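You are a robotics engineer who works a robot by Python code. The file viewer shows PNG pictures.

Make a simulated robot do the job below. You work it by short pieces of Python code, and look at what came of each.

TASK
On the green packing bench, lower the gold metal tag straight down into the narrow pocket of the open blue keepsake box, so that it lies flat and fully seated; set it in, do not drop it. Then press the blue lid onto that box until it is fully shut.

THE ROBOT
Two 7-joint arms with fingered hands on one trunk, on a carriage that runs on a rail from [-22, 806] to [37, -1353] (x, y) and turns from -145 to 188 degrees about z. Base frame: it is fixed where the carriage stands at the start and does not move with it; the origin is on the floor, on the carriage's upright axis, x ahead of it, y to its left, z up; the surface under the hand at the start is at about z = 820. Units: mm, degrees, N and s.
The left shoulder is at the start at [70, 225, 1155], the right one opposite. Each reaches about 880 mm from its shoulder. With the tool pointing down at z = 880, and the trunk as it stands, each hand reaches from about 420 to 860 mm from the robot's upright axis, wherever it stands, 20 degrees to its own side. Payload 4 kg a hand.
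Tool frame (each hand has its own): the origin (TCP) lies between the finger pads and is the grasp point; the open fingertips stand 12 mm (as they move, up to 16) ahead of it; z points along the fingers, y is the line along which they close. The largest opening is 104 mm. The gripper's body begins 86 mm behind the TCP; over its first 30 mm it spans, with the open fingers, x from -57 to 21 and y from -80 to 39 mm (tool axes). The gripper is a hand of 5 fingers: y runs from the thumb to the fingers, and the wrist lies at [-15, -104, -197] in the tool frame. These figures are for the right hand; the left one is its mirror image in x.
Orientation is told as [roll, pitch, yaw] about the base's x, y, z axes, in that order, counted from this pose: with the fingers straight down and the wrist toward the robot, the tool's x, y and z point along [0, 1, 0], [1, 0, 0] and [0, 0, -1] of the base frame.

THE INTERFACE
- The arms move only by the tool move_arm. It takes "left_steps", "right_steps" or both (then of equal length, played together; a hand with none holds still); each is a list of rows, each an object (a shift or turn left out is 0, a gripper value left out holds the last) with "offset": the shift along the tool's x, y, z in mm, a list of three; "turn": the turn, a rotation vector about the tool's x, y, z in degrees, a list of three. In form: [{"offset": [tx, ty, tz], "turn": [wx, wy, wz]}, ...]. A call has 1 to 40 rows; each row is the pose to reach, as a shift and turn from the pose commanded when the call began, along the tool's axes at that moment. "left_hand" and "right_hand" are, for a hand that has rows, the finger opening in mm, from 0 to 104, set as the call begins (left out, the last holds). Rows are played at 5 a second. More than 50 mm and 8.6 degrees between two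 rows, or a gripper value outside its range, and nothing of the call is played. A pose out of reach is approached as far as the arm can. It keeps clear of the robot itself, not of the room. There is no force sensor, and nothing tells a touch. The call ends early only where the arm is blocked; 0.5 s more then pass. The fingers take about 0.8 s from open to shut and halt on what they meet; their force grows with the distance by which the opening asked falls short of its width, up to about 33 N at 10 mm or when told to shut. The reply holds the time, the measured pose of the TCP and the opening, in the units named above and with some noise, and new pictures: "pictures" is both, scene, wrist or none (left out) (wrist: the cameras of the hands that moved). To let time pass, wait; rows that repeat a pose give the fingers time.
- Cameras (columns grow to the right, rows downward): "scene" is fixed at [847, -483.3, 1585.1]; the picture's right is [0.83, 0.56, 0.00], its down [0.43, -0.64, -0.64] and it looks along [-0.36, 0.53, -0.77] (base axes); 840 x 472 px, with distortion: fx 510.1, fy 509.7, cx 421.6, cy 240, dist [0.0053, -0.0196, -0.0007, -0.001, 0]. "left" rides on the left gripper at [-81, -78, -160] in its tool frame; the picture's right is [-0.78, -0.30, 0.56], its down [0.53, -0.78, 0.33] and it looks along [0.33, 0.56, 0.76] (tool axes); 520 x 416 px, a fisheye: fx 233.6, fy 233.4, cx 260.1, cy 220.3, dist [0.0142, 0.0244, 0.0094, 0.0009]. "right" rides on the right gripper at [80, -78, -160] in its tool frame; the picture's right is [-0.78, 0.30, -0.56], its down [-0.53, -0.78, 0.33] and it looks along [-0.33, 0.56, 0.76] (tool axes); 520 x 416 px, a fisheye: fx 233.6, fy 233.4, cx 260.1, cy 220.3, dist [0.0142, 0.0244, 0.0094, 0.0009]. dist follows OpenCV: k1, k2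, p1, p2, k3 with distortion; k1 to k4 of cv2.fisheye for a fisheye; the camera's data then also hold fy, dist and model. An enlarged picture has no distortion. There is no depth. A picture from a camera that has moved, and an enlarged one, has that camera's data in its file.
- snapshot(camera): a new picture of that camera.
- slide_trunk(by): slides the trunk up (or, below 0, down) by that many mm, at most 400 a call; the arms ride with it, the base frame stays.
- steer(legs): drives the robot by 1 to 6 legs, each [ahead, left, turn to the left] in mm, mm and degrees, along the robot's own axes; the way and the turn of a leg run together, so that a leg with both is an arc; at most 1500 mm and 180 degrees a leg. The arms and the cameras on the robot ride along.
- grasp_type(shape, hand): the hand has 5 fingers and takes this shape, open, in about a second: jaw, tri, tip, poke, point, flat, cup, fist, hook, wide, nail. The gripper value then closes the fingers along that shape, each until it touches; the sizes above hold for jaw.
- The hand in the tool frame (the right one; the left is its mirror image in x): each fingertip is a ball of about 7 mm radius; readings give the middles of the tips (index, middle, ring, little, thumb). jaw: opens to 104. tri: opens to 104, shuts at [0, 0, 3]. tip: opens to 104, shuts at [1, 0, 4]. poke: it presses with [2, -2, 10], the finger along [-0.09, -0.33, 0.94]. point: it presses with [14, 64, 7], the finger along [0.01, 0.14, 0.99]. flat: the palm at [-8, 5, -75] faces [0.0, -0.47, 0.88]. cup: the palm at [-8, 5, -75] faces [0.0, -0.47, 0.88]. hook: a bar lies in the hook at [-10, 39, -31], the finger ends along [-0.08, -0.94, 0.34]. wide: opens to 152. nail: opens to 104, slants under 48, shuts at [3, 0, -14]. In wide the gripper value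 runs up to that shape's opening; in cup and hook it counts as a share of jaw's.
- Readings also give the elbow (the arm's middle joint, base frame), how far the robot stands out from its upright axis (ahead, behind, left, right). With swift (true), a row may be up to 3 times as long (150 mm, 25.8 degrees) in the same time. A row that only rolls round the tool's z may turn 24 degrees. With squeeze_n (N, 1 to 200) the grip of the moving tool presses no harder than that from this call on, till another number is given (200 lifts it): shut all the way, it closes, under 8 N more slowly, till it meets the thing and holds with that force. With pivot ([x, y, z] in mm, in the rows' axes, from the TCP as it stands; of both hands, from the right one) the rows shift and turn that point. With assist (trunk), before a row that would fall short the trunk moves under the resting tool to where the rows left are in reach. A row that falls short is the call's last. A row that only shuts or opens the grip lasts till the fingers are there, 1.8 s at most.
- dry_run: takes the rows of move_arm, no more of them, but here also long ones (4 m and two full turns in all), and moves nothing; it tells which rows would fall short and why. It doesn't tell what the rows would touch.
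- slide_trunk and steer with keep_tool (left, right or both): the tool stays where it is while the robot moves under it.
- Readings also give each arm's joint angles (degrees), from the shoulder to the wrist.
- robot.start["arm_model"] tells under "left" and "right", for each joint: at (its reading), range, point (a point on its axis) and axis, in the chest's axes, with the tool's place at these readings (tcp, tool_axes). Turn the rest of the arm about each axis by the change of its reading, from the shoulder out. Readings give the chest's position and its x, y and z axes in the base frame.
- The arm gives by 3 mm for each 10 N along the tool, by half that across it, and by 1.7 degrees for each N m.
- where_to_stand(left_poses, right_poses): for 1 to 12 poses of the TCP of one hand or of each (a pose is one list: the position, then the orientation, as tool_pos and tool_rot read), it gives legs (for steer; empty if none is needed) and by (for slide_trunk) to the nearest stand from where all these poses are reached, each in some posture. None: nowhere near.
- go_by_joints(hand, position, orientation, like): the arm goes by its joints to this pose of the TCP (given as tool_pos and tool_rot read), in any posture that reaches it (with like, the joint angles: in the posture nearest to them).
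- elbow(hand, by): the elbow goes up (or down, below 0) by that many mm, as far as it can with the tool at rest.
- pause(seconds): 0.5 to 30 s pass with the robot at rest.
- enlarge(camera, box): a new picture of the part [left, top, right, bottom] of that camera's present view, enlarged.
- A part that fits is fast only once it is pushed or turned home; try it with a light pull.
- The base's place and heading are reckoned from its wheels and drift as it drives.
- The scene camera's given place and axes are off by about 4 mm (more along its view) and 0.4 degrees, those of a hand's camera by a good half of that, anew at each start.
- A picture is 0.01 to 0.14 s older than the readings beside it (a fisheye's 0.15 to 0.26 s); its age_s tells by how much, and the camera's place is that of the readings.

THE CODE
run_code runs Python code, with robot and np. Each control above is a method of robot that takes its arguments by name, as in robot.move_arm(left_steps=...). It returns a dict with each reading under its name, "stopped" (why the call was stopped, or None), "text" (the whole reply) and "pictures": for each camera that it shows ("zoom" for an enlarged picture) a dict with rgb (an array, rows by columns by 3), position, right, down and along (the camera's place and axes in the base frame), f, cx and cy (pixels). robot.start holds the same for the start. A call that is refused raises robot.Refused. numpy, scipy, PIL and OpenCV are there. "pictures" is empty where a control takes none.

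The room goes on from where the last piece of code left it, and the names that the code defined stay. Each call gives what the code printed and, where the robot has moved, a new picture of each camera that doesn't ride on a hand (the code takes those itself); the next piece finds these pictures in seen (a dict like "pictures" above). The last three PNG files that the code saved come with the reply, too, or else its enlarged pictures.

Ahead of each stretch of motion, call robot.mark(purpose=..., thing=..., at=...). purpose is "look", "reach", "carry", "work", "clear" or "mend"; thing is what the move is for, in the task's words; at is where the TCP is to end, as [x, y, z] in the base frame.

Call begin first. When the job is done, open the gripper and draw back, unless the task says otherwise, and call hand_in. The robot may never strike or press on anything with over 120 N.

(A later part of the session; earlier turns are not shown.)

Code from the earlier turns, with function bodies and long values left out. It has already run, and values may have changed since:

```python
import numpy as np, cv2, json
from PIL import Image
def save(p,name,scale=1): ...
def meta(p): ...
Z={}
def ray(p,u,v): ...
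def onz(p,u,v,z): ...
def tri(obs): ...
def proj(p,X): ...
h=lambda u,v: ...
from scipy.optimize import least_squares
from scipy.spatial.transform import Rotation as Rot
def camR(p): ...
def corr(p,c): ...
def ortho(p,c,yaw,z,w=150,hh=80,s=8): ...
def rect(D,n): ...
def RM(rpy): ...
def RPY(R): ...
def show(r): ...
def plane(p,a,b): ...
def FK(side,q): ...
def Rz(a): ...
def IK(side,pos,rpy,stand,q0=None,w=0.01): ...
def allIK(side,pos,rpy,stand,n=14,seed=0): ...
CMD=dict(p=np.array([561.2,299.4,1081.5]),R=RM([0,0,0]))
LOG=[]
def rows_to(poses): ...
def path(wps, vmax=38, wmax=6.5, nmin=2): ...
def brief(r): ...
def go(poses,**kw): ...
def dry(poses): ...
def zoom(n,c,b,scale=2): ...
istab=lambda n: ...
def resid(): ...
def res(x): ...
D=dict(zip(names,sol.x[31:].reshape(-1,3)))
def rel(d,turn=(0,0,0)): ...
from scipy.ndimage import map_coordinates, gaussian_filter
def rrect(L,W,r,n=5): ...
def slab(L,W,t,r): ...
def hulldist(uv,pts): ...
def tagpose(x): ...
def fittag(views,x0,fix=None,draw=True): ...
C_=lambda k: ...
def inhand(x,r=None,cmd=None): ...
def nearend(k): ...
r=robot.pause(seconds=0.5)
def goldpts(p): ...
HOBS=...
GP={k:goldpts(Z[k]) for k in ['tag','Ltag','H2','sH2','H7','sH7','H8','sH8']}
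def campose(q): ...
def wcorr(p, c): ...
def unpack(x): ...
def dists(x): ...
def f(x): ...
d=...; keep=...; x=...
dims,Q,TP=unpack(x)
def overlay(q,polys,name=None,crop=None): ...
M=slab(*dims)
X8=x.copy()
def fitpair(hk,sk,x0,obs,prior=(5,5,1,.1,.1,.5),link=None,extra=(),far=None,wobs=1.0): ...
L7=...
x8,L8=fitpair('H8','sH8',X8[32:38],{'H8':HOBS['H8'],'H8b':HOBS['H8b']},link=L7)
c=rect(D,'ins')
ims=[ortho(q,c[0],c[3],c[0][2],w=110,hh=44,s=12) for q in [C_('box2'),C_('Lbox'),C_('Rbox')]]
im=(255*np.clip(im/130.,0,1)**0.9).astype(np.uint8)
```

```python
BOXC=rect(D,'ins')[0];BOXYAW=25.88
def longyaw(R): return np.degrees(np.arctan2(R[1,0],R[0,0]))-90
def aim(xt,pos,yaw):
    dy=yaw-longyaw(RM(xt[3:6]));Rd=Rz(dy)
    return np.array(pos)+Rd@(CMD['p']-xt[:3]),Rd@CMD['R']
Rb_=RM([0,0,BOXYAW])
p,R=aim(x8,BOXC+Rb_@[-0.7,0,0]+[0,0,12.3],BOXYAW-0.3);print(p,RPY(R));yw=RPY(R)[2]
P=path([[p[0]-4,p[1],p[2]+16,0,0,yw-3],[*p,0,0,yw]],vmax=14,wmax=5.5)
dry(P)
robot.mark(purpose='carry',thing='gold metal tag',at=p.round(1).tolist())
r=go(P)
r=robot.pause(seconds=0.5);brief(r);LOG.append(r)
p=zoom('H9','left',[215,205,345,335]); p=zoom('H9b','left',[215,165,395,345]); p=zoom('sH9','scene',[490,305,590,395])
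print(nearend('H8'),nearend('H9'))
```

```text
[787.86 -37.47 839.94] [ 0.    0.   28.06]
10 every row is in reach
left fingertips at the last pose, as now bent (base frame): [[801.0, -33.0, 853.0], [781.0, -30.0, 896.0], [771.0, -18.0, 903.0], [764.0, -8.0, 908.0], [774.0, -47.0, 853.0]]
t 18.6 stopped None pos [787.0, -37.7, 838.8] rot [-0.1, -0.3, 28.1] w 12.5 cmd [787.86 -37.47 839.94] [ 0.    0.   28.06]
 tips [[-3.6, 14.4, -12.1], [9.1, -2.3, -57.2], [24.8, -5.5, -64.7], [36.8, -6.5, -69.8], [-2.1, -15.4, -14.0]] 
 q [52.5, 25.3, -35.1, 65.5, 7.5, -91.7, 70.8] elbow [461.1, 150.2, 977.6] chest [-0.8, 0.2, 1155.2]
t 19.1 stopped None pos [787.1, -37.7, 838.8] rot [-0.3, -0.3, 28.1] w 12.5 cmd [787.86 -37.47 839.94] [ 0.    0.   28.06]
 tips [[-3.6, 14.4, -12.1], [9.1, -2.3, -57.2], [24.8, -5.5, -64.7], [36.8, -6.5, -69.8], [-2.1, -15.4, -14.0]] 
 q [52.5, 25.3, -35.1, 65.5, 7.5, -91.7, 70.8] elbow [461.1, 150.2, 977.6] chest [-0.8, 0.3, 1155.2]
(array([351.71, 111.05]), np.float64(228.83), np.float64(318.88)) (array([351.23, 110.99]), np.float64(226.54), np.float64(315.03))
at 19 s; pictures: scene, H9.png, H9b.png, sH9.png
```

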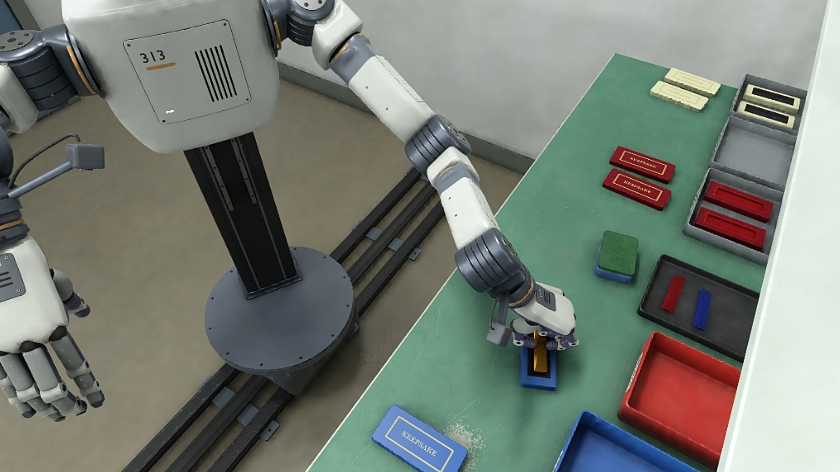

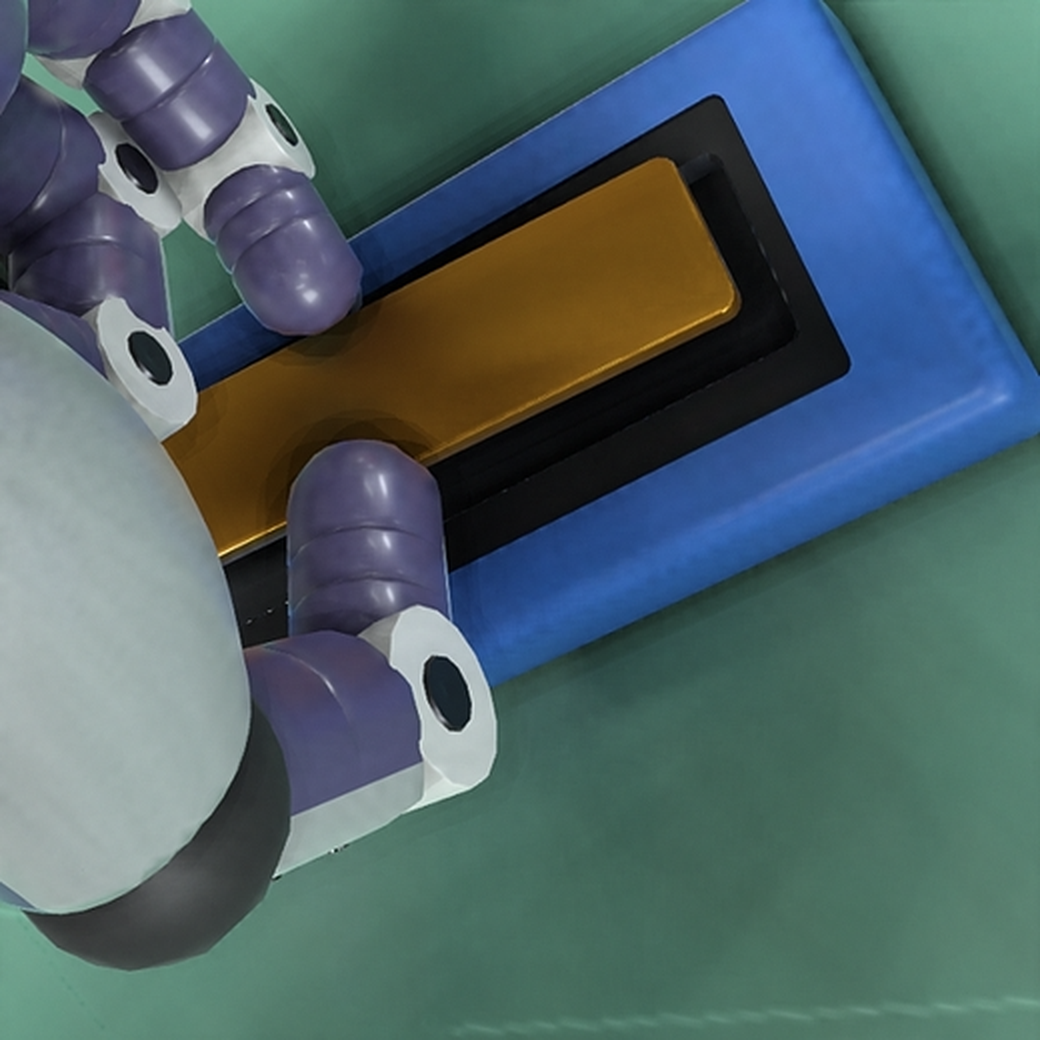

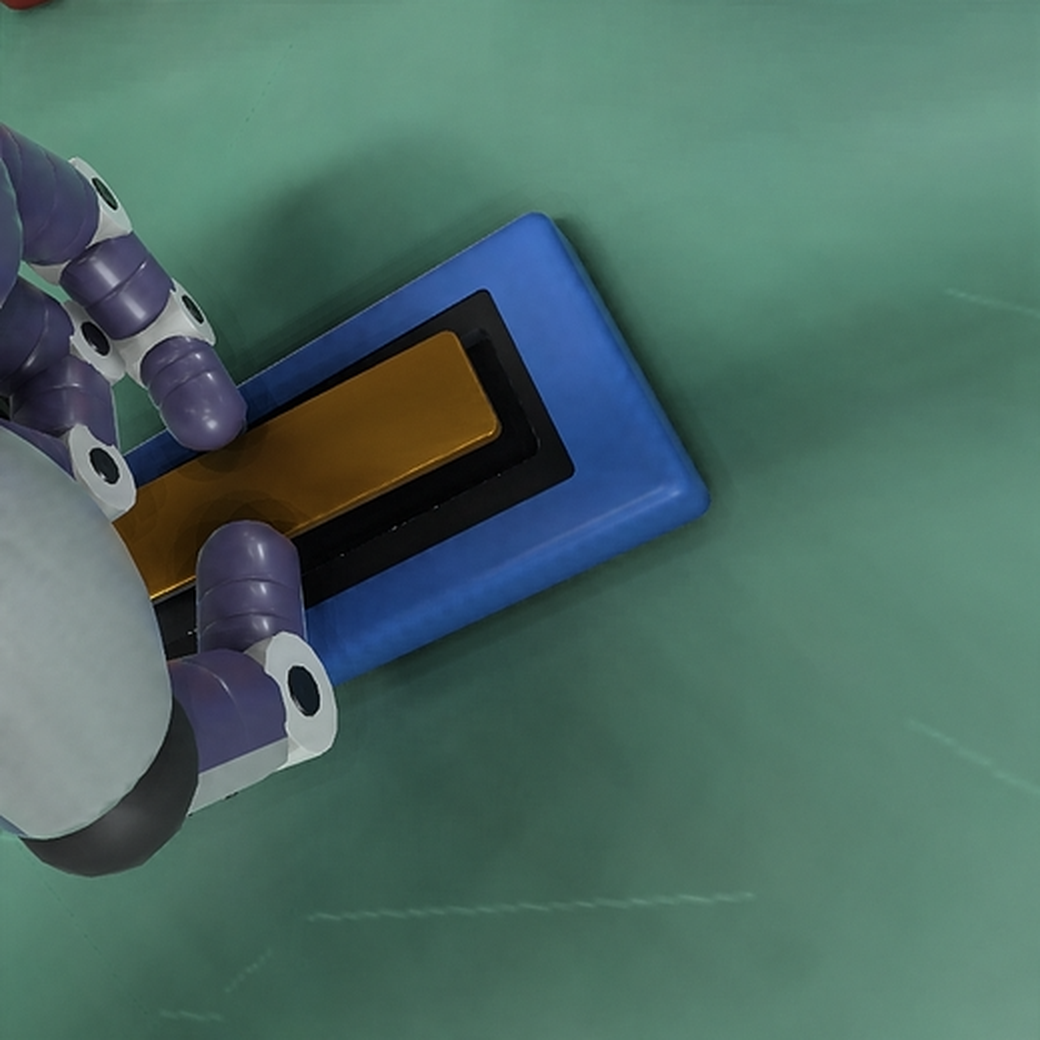

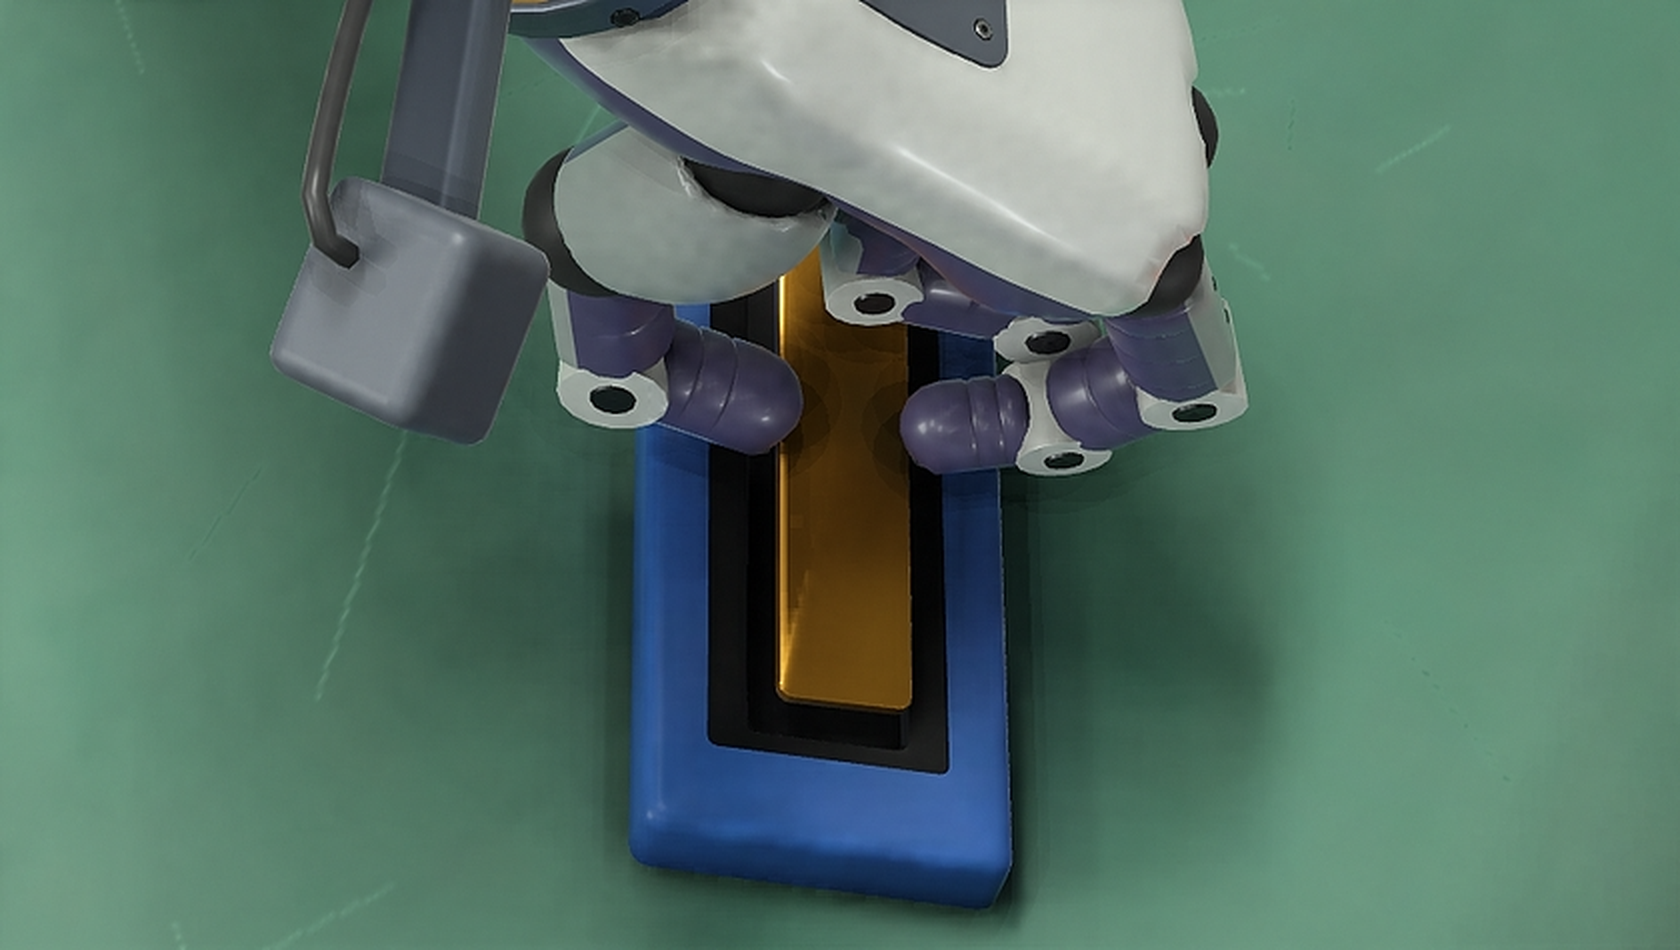

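```python
def edgepts(q,A,B,test,n=40,rng=5,t0=.06,t1=.94,chan=None):
    # sub-pixel edge points along the projected segment A-B; test(ci,co) tells if the two sides have the expected colours
    im=cv2.GaussianBlur(q['rgb'].astype(float),(0,0),0.5);H,W=im.shape[:2]
    uv=proj(q,A+np.linspace(t0,t1,n)[:,None]*(B-A));t=uv[-1]-uv[0];t/=np.linalg.norm(t);nr=np.array([-t[1],t[0]]);s=np.arange(-rng,rng+.01,.25);out=[]
    for a in uv:
        if not(rng<a[0]<W-rng-1 and rng<a[1]<H-rng-1): continue
        c=a+s[:,None]*nr;col=np.array([map_coordinates(im[...,k],[c[:,1],c[:,0]],order=1) for k in range(3)]).T
        if not(test(col[0],col[-1]) or test(col[-1],col[0])): continue
        v=col@np.array(chan if chan is not None else [0,0,1.]);v=(v-v[0])/(v[-1]-v[0]+1e-9);i=np.where((v[:-1]<.5)&(v[1:]>=.5))[0]
        if len(i)==1: i=i[0];out.append(a+nr*(s[i]+.25*(.5-v[i])/(v[i+1]-v[i])))
    return np.array(out).reshape(-1,2)
isblue=lambda c:c[2]>c[0]*1.6 and c[2]>c[1]*1.25 and c[1]>c[0]*1.25 and c[2]>55
blackblue=lambda a,b:a.max()<60 and np.ptp(a)<16 and isblue(b)
def corners(c,yaw,L,W): return np.array(c)+np.array([[L/2,-W/2,0],[L/2,W/2,0],[-L/2,W/2,0],[-L/2,-W/2,0]])@RM([0,0,yaw]).T
def linedist(q,A,B,P):
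    a,b=proj(q,np.array([A,B]));t=(b-a)/np.linalg.norm(b-a);return (P-a)@np.array([-t[1],t[0]])
def quadpts(q,Cn,test,**kw): return [edgepts(q,Cn[i],Cn[(i+1)%4],test,**kw) for i in range(4)]
def quadres(q,Cn,E): return np.concatenate([linedist(q,Cn[i],Cn[(i+1)%4],E[i]) for i in range(4)])
ZB=BOXC[2]
def fitins(k,x0,free=True):
    q=C_(k);x=np.array(x0,float)
    for it in range(2):
        E=quadpts(q,corners([x[0],x[1],ZB],x[2],x[3],x[4]),blackblue)
        x=least_squares(lambda x:np.r_[quadres(q,corners([x[0],x[1],ZB],x[2],x[3],x[4]),E),(x-x0)/([5,5,5,5,5] if free else [5,5,5,.01,.01])],x,loss='soft_l1',f_scale=.3).x
    print(k,x,[len(e) for e in E]);return x
INS=fitins('box2',[BOXC[0],BOXC[1],25.88,98.7,35.8]);fitins('box',INS);i9=fitins('sH9',INS,False)
def fitcam(k,Cn,obs={},prior=(5,5,1,.1,.1,.5),x0=None,test=blackblue):
    x=np.zeros(6) if x0 is None else np.array(x0)
    for rng in (9,5,4):
        E=quadpts(wcorr(C_(k),x),Cn,test,rng=rng)
        def f(x):
            r=[quadres(wcorr(C_(k),x),Cn,E)*.7,x/np.array(prior)]
            for kk,L in obs.items():
                for n,u,v in L: r.append((proj(wcorr(C_(kk),x),D[n])[0]-h(u,v))/2)
            return np.concatenate(r)
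        x=least_squares(f,x,loss='soft_l1',f_scale=.5).x
    print(k,'cam',x,[len(e) for e in E],quadres(wcorr(C_(k),x),Cn,E).std().round(2));return x
CN=corners([INS[0],INS[1],ZB],*INS[2:])
c9=fitcam('H9',CN,{'H9b':[('t5',308,917),('t6',753,895)]},x0=x8[6:])
def fit2(qh,qs,x0,link=None,lw=(.5,3,.7,.7)):
    gh,gs=goldpts(qh),goldpts(qs);M=slab(*dims);x=np.array(x0,float);o,Rc=campose(qh)
    def d(x):
        W=x[:3]+M@RM(x[3:6]).T; return hulldist(proj(qh,W),gh),hulldist(proj(qs,W),gs)
    kh,ks=np.ones(len(gh),bool),np.ones(len(gs),bool)
    def f(x):
        a,b=d(x);r=[a[kh]*.25,b[ks]*.25]
        if link is not None: r+=[((x[:3]-o)@Rc-link[0])/lw[0],np.degrees(Rot.from_matrix((Rc@link[1]).T@RM(x[3:6])).as_rotvec())/np.array(lw[1:])]
        return np.concatenate(r)
    for fs,th in [(2,12),(1,5),(.5,2.5),(.5,1.5),(.5,1.5)]:
        x=least_squares(f,x,loss='soft_l1',f_scale=fs,max_nfev=40).x;a,b=d(x);kh=abs(a)<th;ks=abs(b)<th
    print('tag',x,'rms',a[kh].std().round(2),kh.mean().round(2),b[ks].std().round(2),ks.mean().round(2))
    return x,((x[:3]-o)@Rc,Rc.T@RM(x[3:6]))
def inbox(x):
    Rb=RM([0,0,INS[2]]);c=np.array([INS[0],INS[1],ZB]);L,W,t,_=dims
    B=x[:3]+np.array([[-L/2,0,t],[0,0,t],[L/2,0,t]])@RM(x[3:6]).T
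    print('bottom near/mid/far in box axes (z down):',((B-c)@Rb).round(2).tolist(),'turn',np.degrees(Rot.from_matrix(Rb.T@RM(x[3:6])).as_rotvec()))
q9=wcorr(C_('H9'),c9);o,Rc=campose(q9)
x0=np.r_[o+Rc@L8[0],RPY(Rc@L8[1])];inbox(x0)
x9,L9=fit2(q9,C_('sH9'),x0,link=L7);inbox(x9);print(L9[0],L7[0])
PK=corners([INS[0],INS[1],ZB],INS[2],91.3,23.2)
def drawfit(x,qh,qs):
    W=x[:3]+slab(*dims)@RM(x[3:6]).T;sh=W[20:].copy();sh[:,2]=ZB
    for q,n in [(qh,'fh.png'),(qs,'fs.png')]: overlay(q,[(W[:20],(255,0,0)),(W[20:],(0,255,255)),(CN,(255,255,0)),(PK,(255,255,255)),(sh,(0,255,0))],n)
drawfit(x9,q9,C_('sH9'))
```

```text
box2 [785.58 -39.45  25.8   99.22  36.08] [40, 40, 40, 40]
box [785.54 -39.44  25.8   99.21  36.08] [40, 40, 40, 40]
sH9 [785.56 -39.47  25.88  99.22  36.08] [0, 20, 40, 22]
H9 cam [-1.11 -0.27 -1.14 -0.01  0.01  0.04] [0, 19, 40, 20] 0.08
bottom near/mid/far in box axes (z down): [[-42.85, -0.07, -4.63], [0.83, 0.21, -9.37], [44.51, 0.49, -14.12]] turn [-0.62  6.2   0.4 ]
tag [786.27 -38.04 844.1    5.76  -1.27  25.97] rms 0.35 0.91 0.54 0.77
bottom near/mid/far in box axes (z down): [[-42.48, 1.52, -3.13], [1.24, 1.29, -7.54], [44.95, 1.07, -11.95]] turn [-1.26  5.76 -0.23]
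[ -0.06  32.44 188.44] [  0.05  32.73 186.16]
at 19 s; pictures: fh.png, fs.png
```

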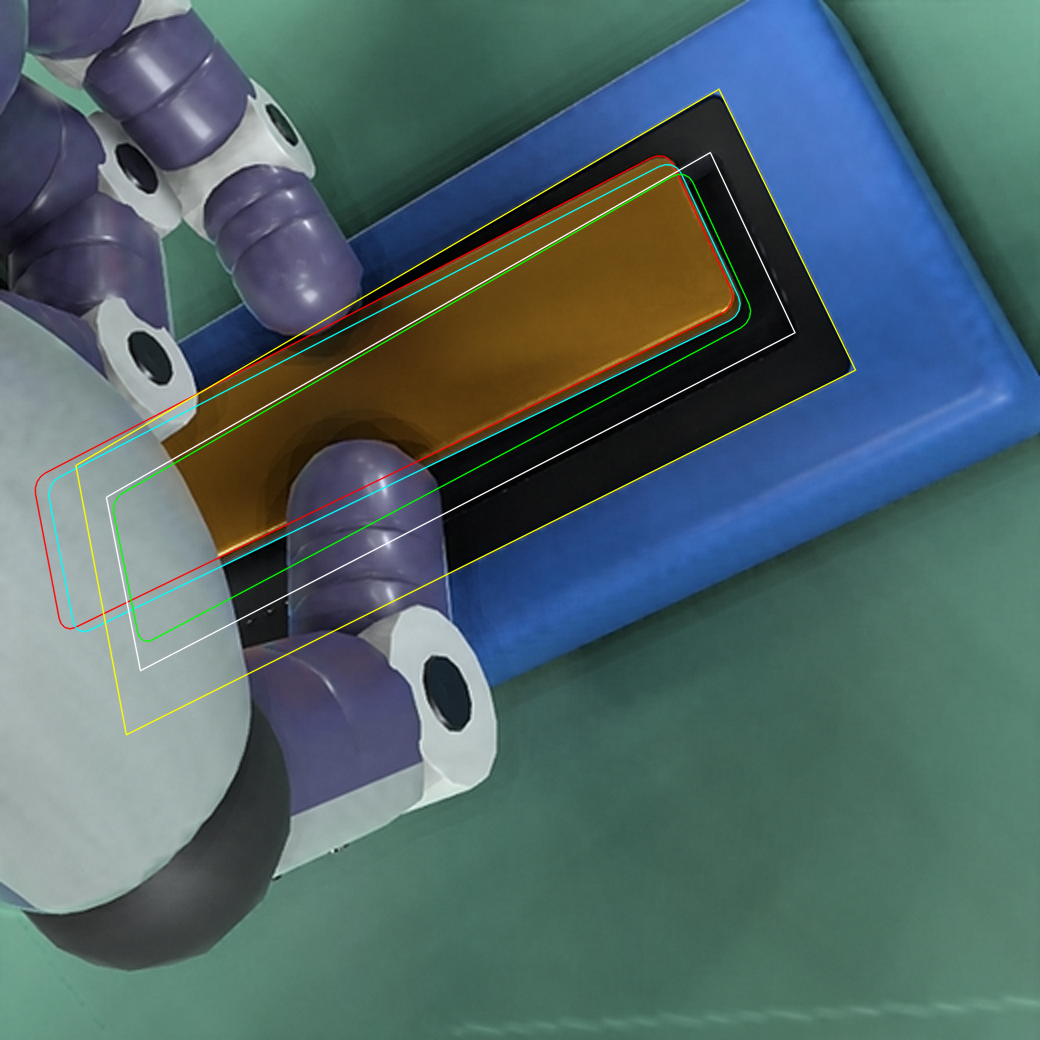

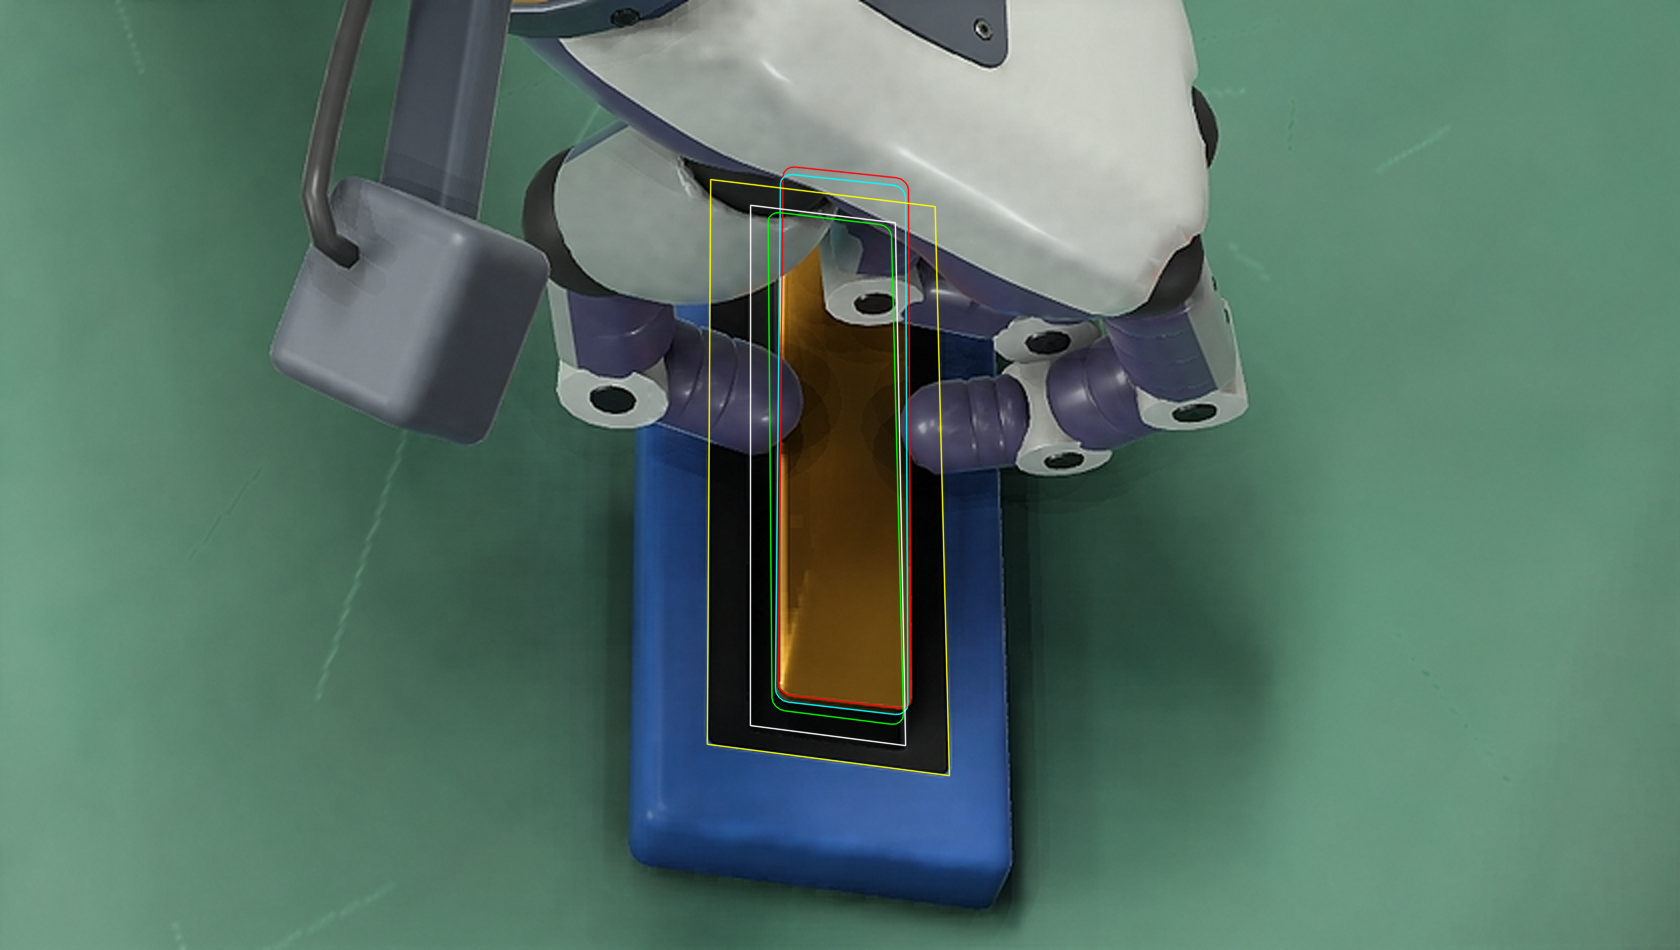

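```python
Rb_=RM([0,0,INS[2]])
def boxmove(d,dyaw=0): return (CMD['p']+Rb_@np.array(d,float),Rz(dyaw)@CMD['R'])
robot.mark(purpose='carry',thing='gold metal tag',at=boxmove([-1.7,-1.3,7.5])[0].round(1).tolist())
r=go([boxmove([-1.7,-1.3,1.0],-.3),boxmove([-1.7,-1.3,3.0],-.3)])
r=robot.pause(seconds=0.5);brief(r);LOG.append(r)
def look(n,x0,c0,L):
    zoom('H'+n,'left',[215,205,345,335]); zoom('sH'+n,'scene',[498,318,578,398])
    c=fitcam('H'+n,CN,x0=c0);q=wcorr(C_('H'+n),c);o,Rc=campose(q)
    x,L2=fit2(q,C_('sH'+n),np.r_[o+Rc@L[0],RPY(Rc@L[1])],link=L,lw=(1,3,.7,.7));inbox(x);print(L2[0]);drawfit(x,q,C_('sH'+n))
    return x,c,L2
x10,c10,L10=look('10',x9,c9,L9)
```

```text
t 20.0 stopped None pos [786.2, -40.2, 835.7] rot [-0.4, -0.3, 28.1] w 12.5 cmd [787.43 -39.56 836.94] [ 0.    0.   27.76]
 tips [[-3.6, 14.4, -12.1], [9.1, -2.3, -57.2], [24.8, -5.5, -64.7], [36.8, -6.5, -69.8], [-2.1, -15.4, -14.0]] 
 q [52.4, 24.9, -35.2, 65.0, 7.3, -91.3, 71.0] elbow [462.8, 144.5, 977.7] chest [-0.9, 0.4, 1155.2]
t 20.5 stopped None pos [786.1, -40.3, 835.6] rot [-0.3, -0.3, 28.1] w 12.5 cmd [787.43 -39.56 836.94] [ 0.    0.   27.76]
 tips [[-3.6, 14.4, -12.1], [9.1, -2.3, -57.2], [24.8, -5.5, -64.7], [36.8, -6.5, -69.8], [-2.1, -15.4, -14.0]] 
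 q [52.4, 24.9, -35.2, 65.0, 7.3, -91.3, 71.0] elbow [464.0, 146.7, 977.0] chest [-0.8, 0.3, 1155.2]
H10 cam [ 0.82  0.02 -0.94 -0.02  0.01  0.  ] [0, 24, 40, 19] 0.1
tag [785.87 -40.28 841.38   5.87  -0.51  26.09] rms 0.36 0.89 0.56 0.78
bottom near/mid/far in box axes (z down): [[-44.31, 0.18, -0.33], [-0.6, -0.08, -4.82], [43.11, -0.34, -9.31]] turn [-0.5   5.87 -0.32]
[ -0.25  32.41 187.85]
at 21 s; pictures: scene, sH10.png, fh.png, fs.png
```

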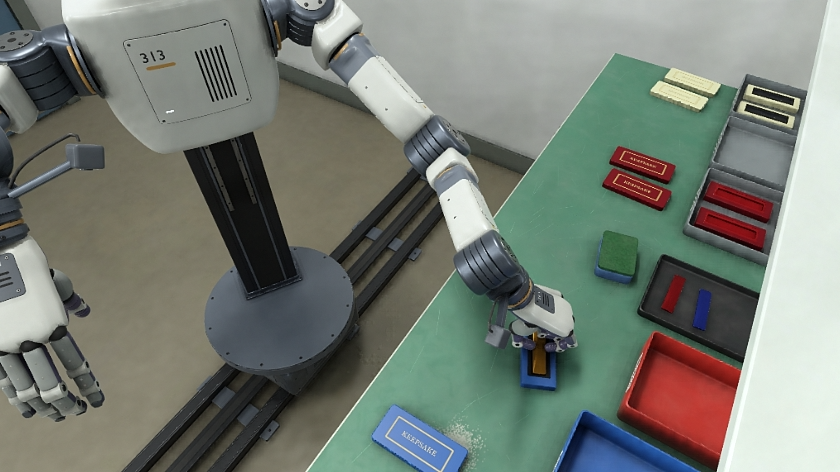

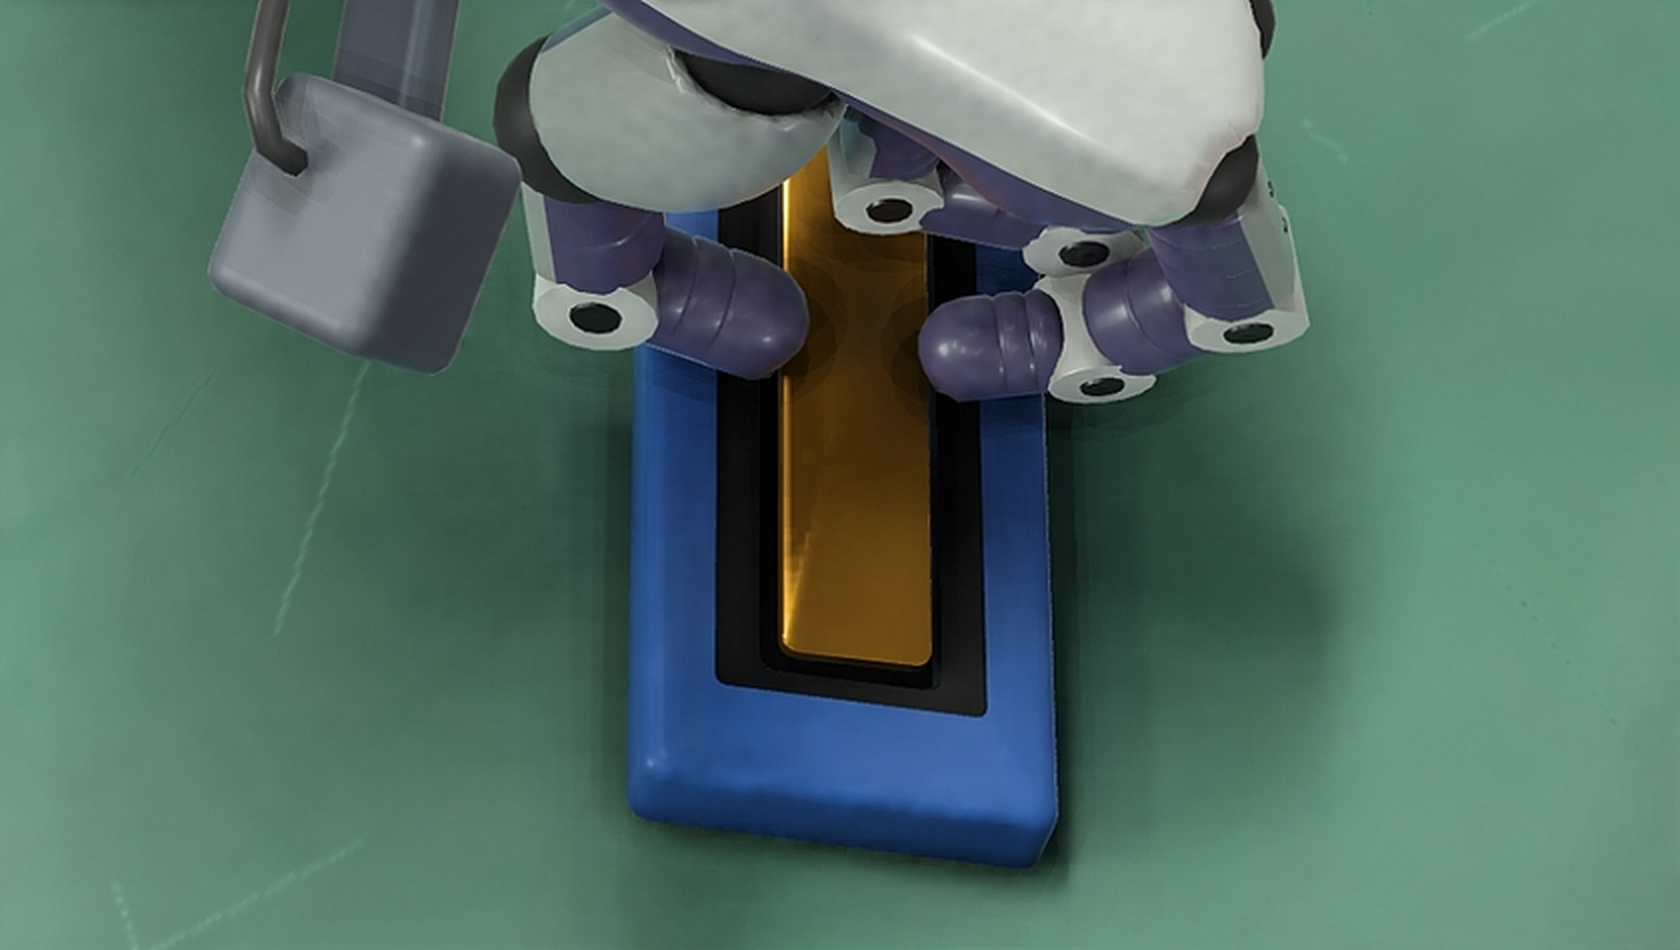

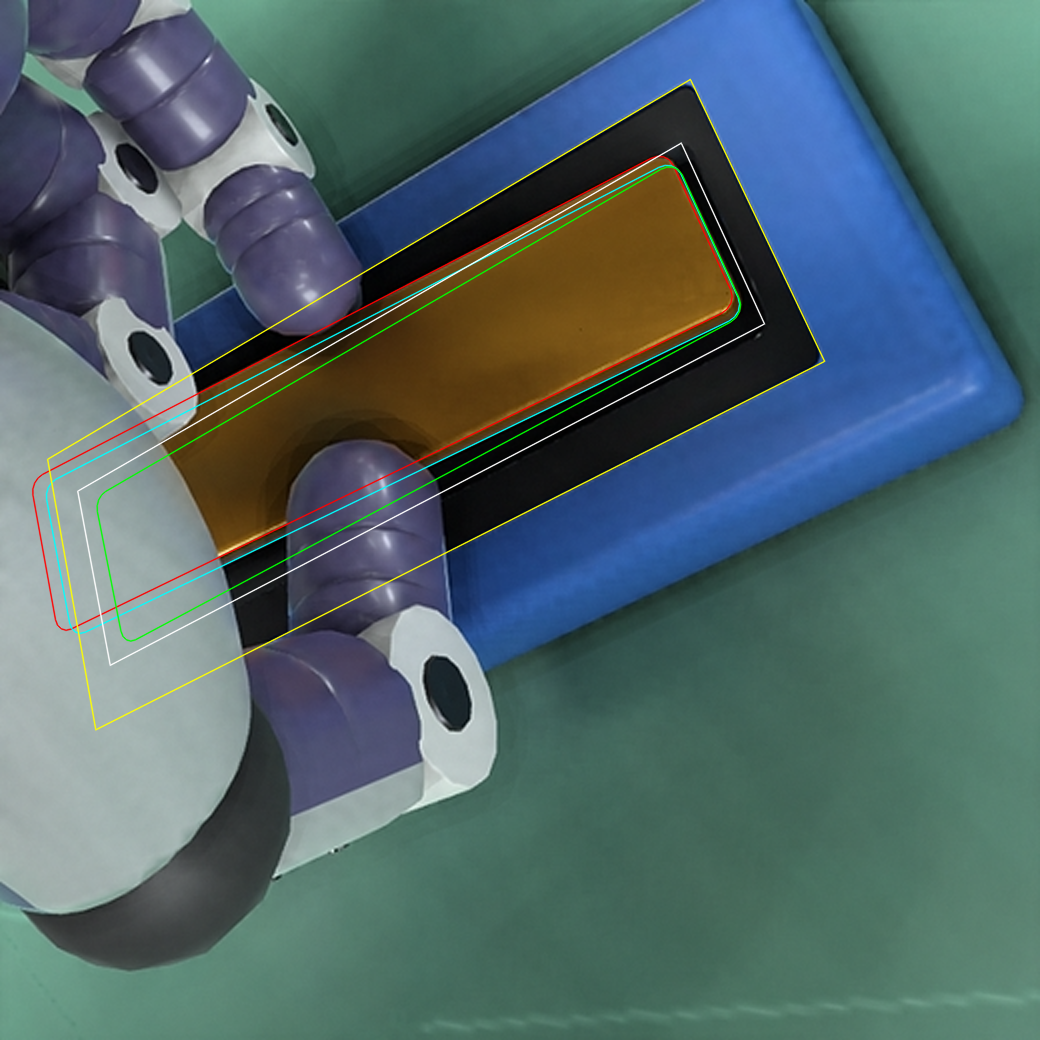

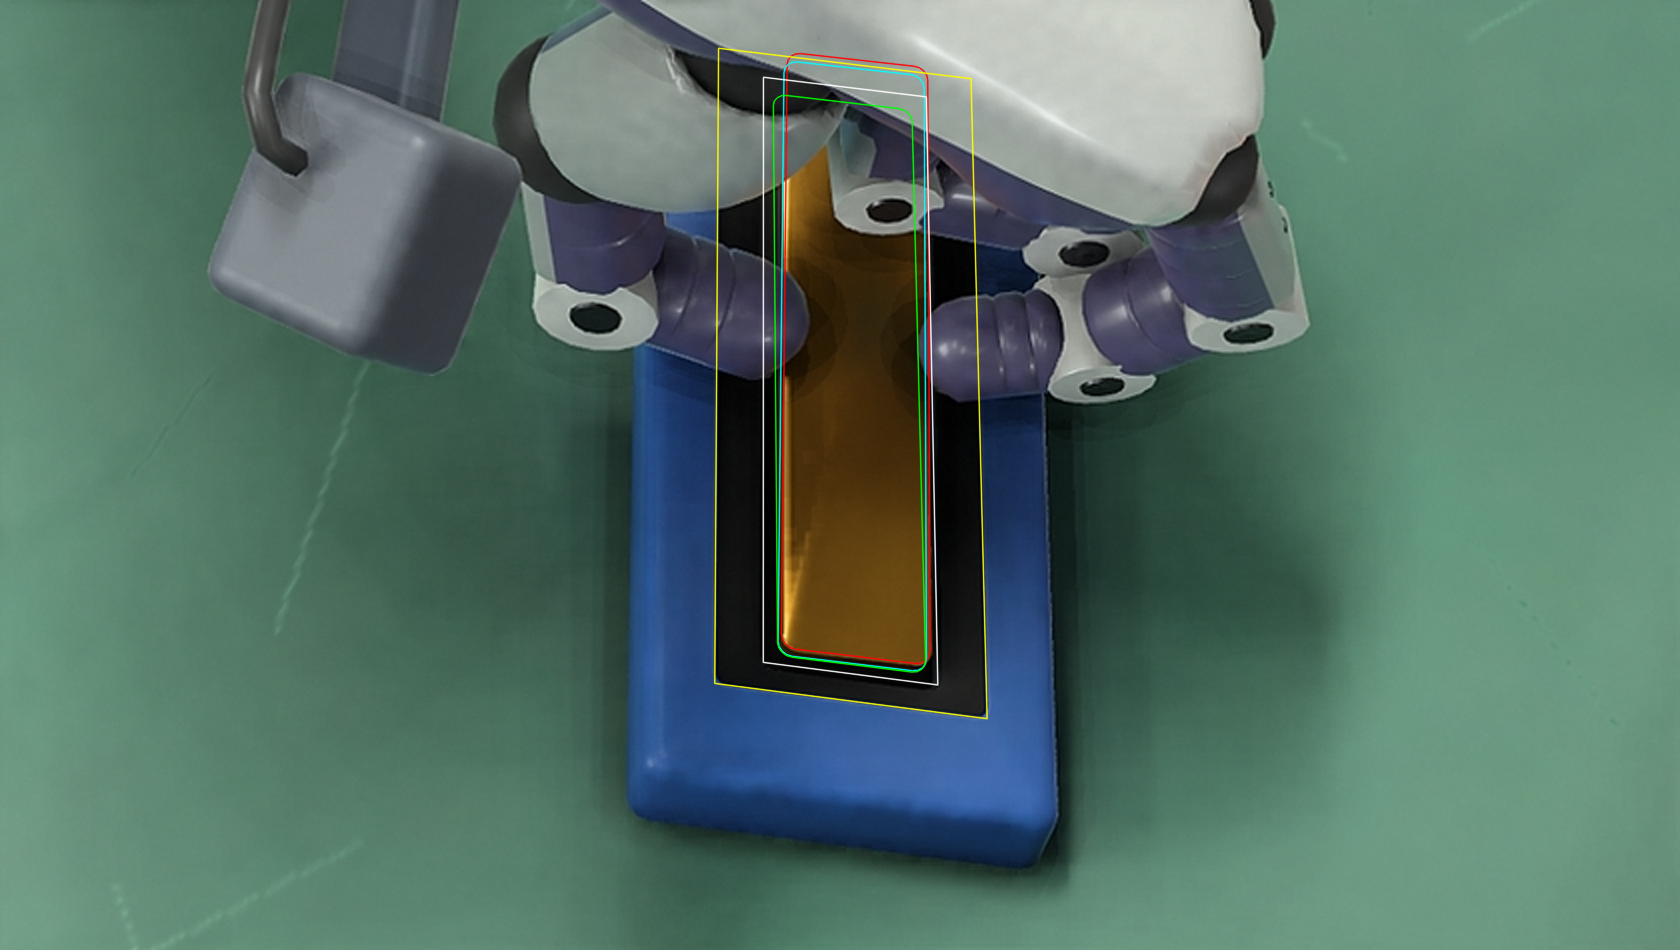

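```python
robot.mark(purpose='carry',thing='gold metal tag',at=boxmove([0,0,5.3])[0].round(1).tolist())
r=go([boxmove([0,0,2.5],-.2),boxmove([0,0,4.3],-.4),boxmove([0,0,5.3],-.4)])
r=robot.pause(seconds=0.5);brief(r);LOG.append(r)
x11,c11,L11=look('11',x10,c10,L10)
```

```text
t 21.3 stopped None pos [786.4, -40.6, 831.1] rot [-0.2, -0.3, 27.5] w 12.5 cmd [787.43 -39.56 831.64] [ 0.    0.   27.36]
 tips [[-3.6, 14.4, -12.1], [9.1, -2.3, -57.2], [24.8, -5.5, -64.7], [36.8, -6.5, -69.8], [-2.1, -15.4, -14.0]] 
 q [52.1, 25.0, -35.2, 64.9, 7.3, -90.6, 70.8] elbow [463.8, 149.9, 976.3] chest [-0.8, 0.2, 1155.2]
t 21.8 stopped None pos [786.4, -40.7, 831.0] rot [-0.2, -0.3, 27.5] w 12.5 cmd [787.43 -39.56 831.64] [ 0.    0.   27.36]
 tips [[-3.6, 14.4, -12.1], [9.1, -2.3, -57.2], [24.8, -5.5, -64.7], [36.8, -6.5, -69.8], [-2.1, -15.4, -14.0]] 
 q [52.0, 25.0, -35.2, 64.9, 7.3, -90.6, 70.8] elbow [463.8, 149.9, 976.3] chest [-0.8, 0.3, 1155.2]
H11 cam [-0.19  0.21 -0.52 -0.02  0.01  0.06] [0, 23, 40, 20] 0.09
tag [785.78 -40.06 837.13   6.08  -0.36  25.81] rms 0.3 0.96 0.44 0.73
bottom near/mid/far in box axes (z down): [[-44.04, -0.03, 4.08], [-0.35, -0.06, -0.57], [43.34, -0.1, -5.23]] turn [-0.36  6.08 -0.03]
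[ -0.37  32.43 187.78]
at 22 s; pictures: scene, sH11.png, fh.png, fs.png
```

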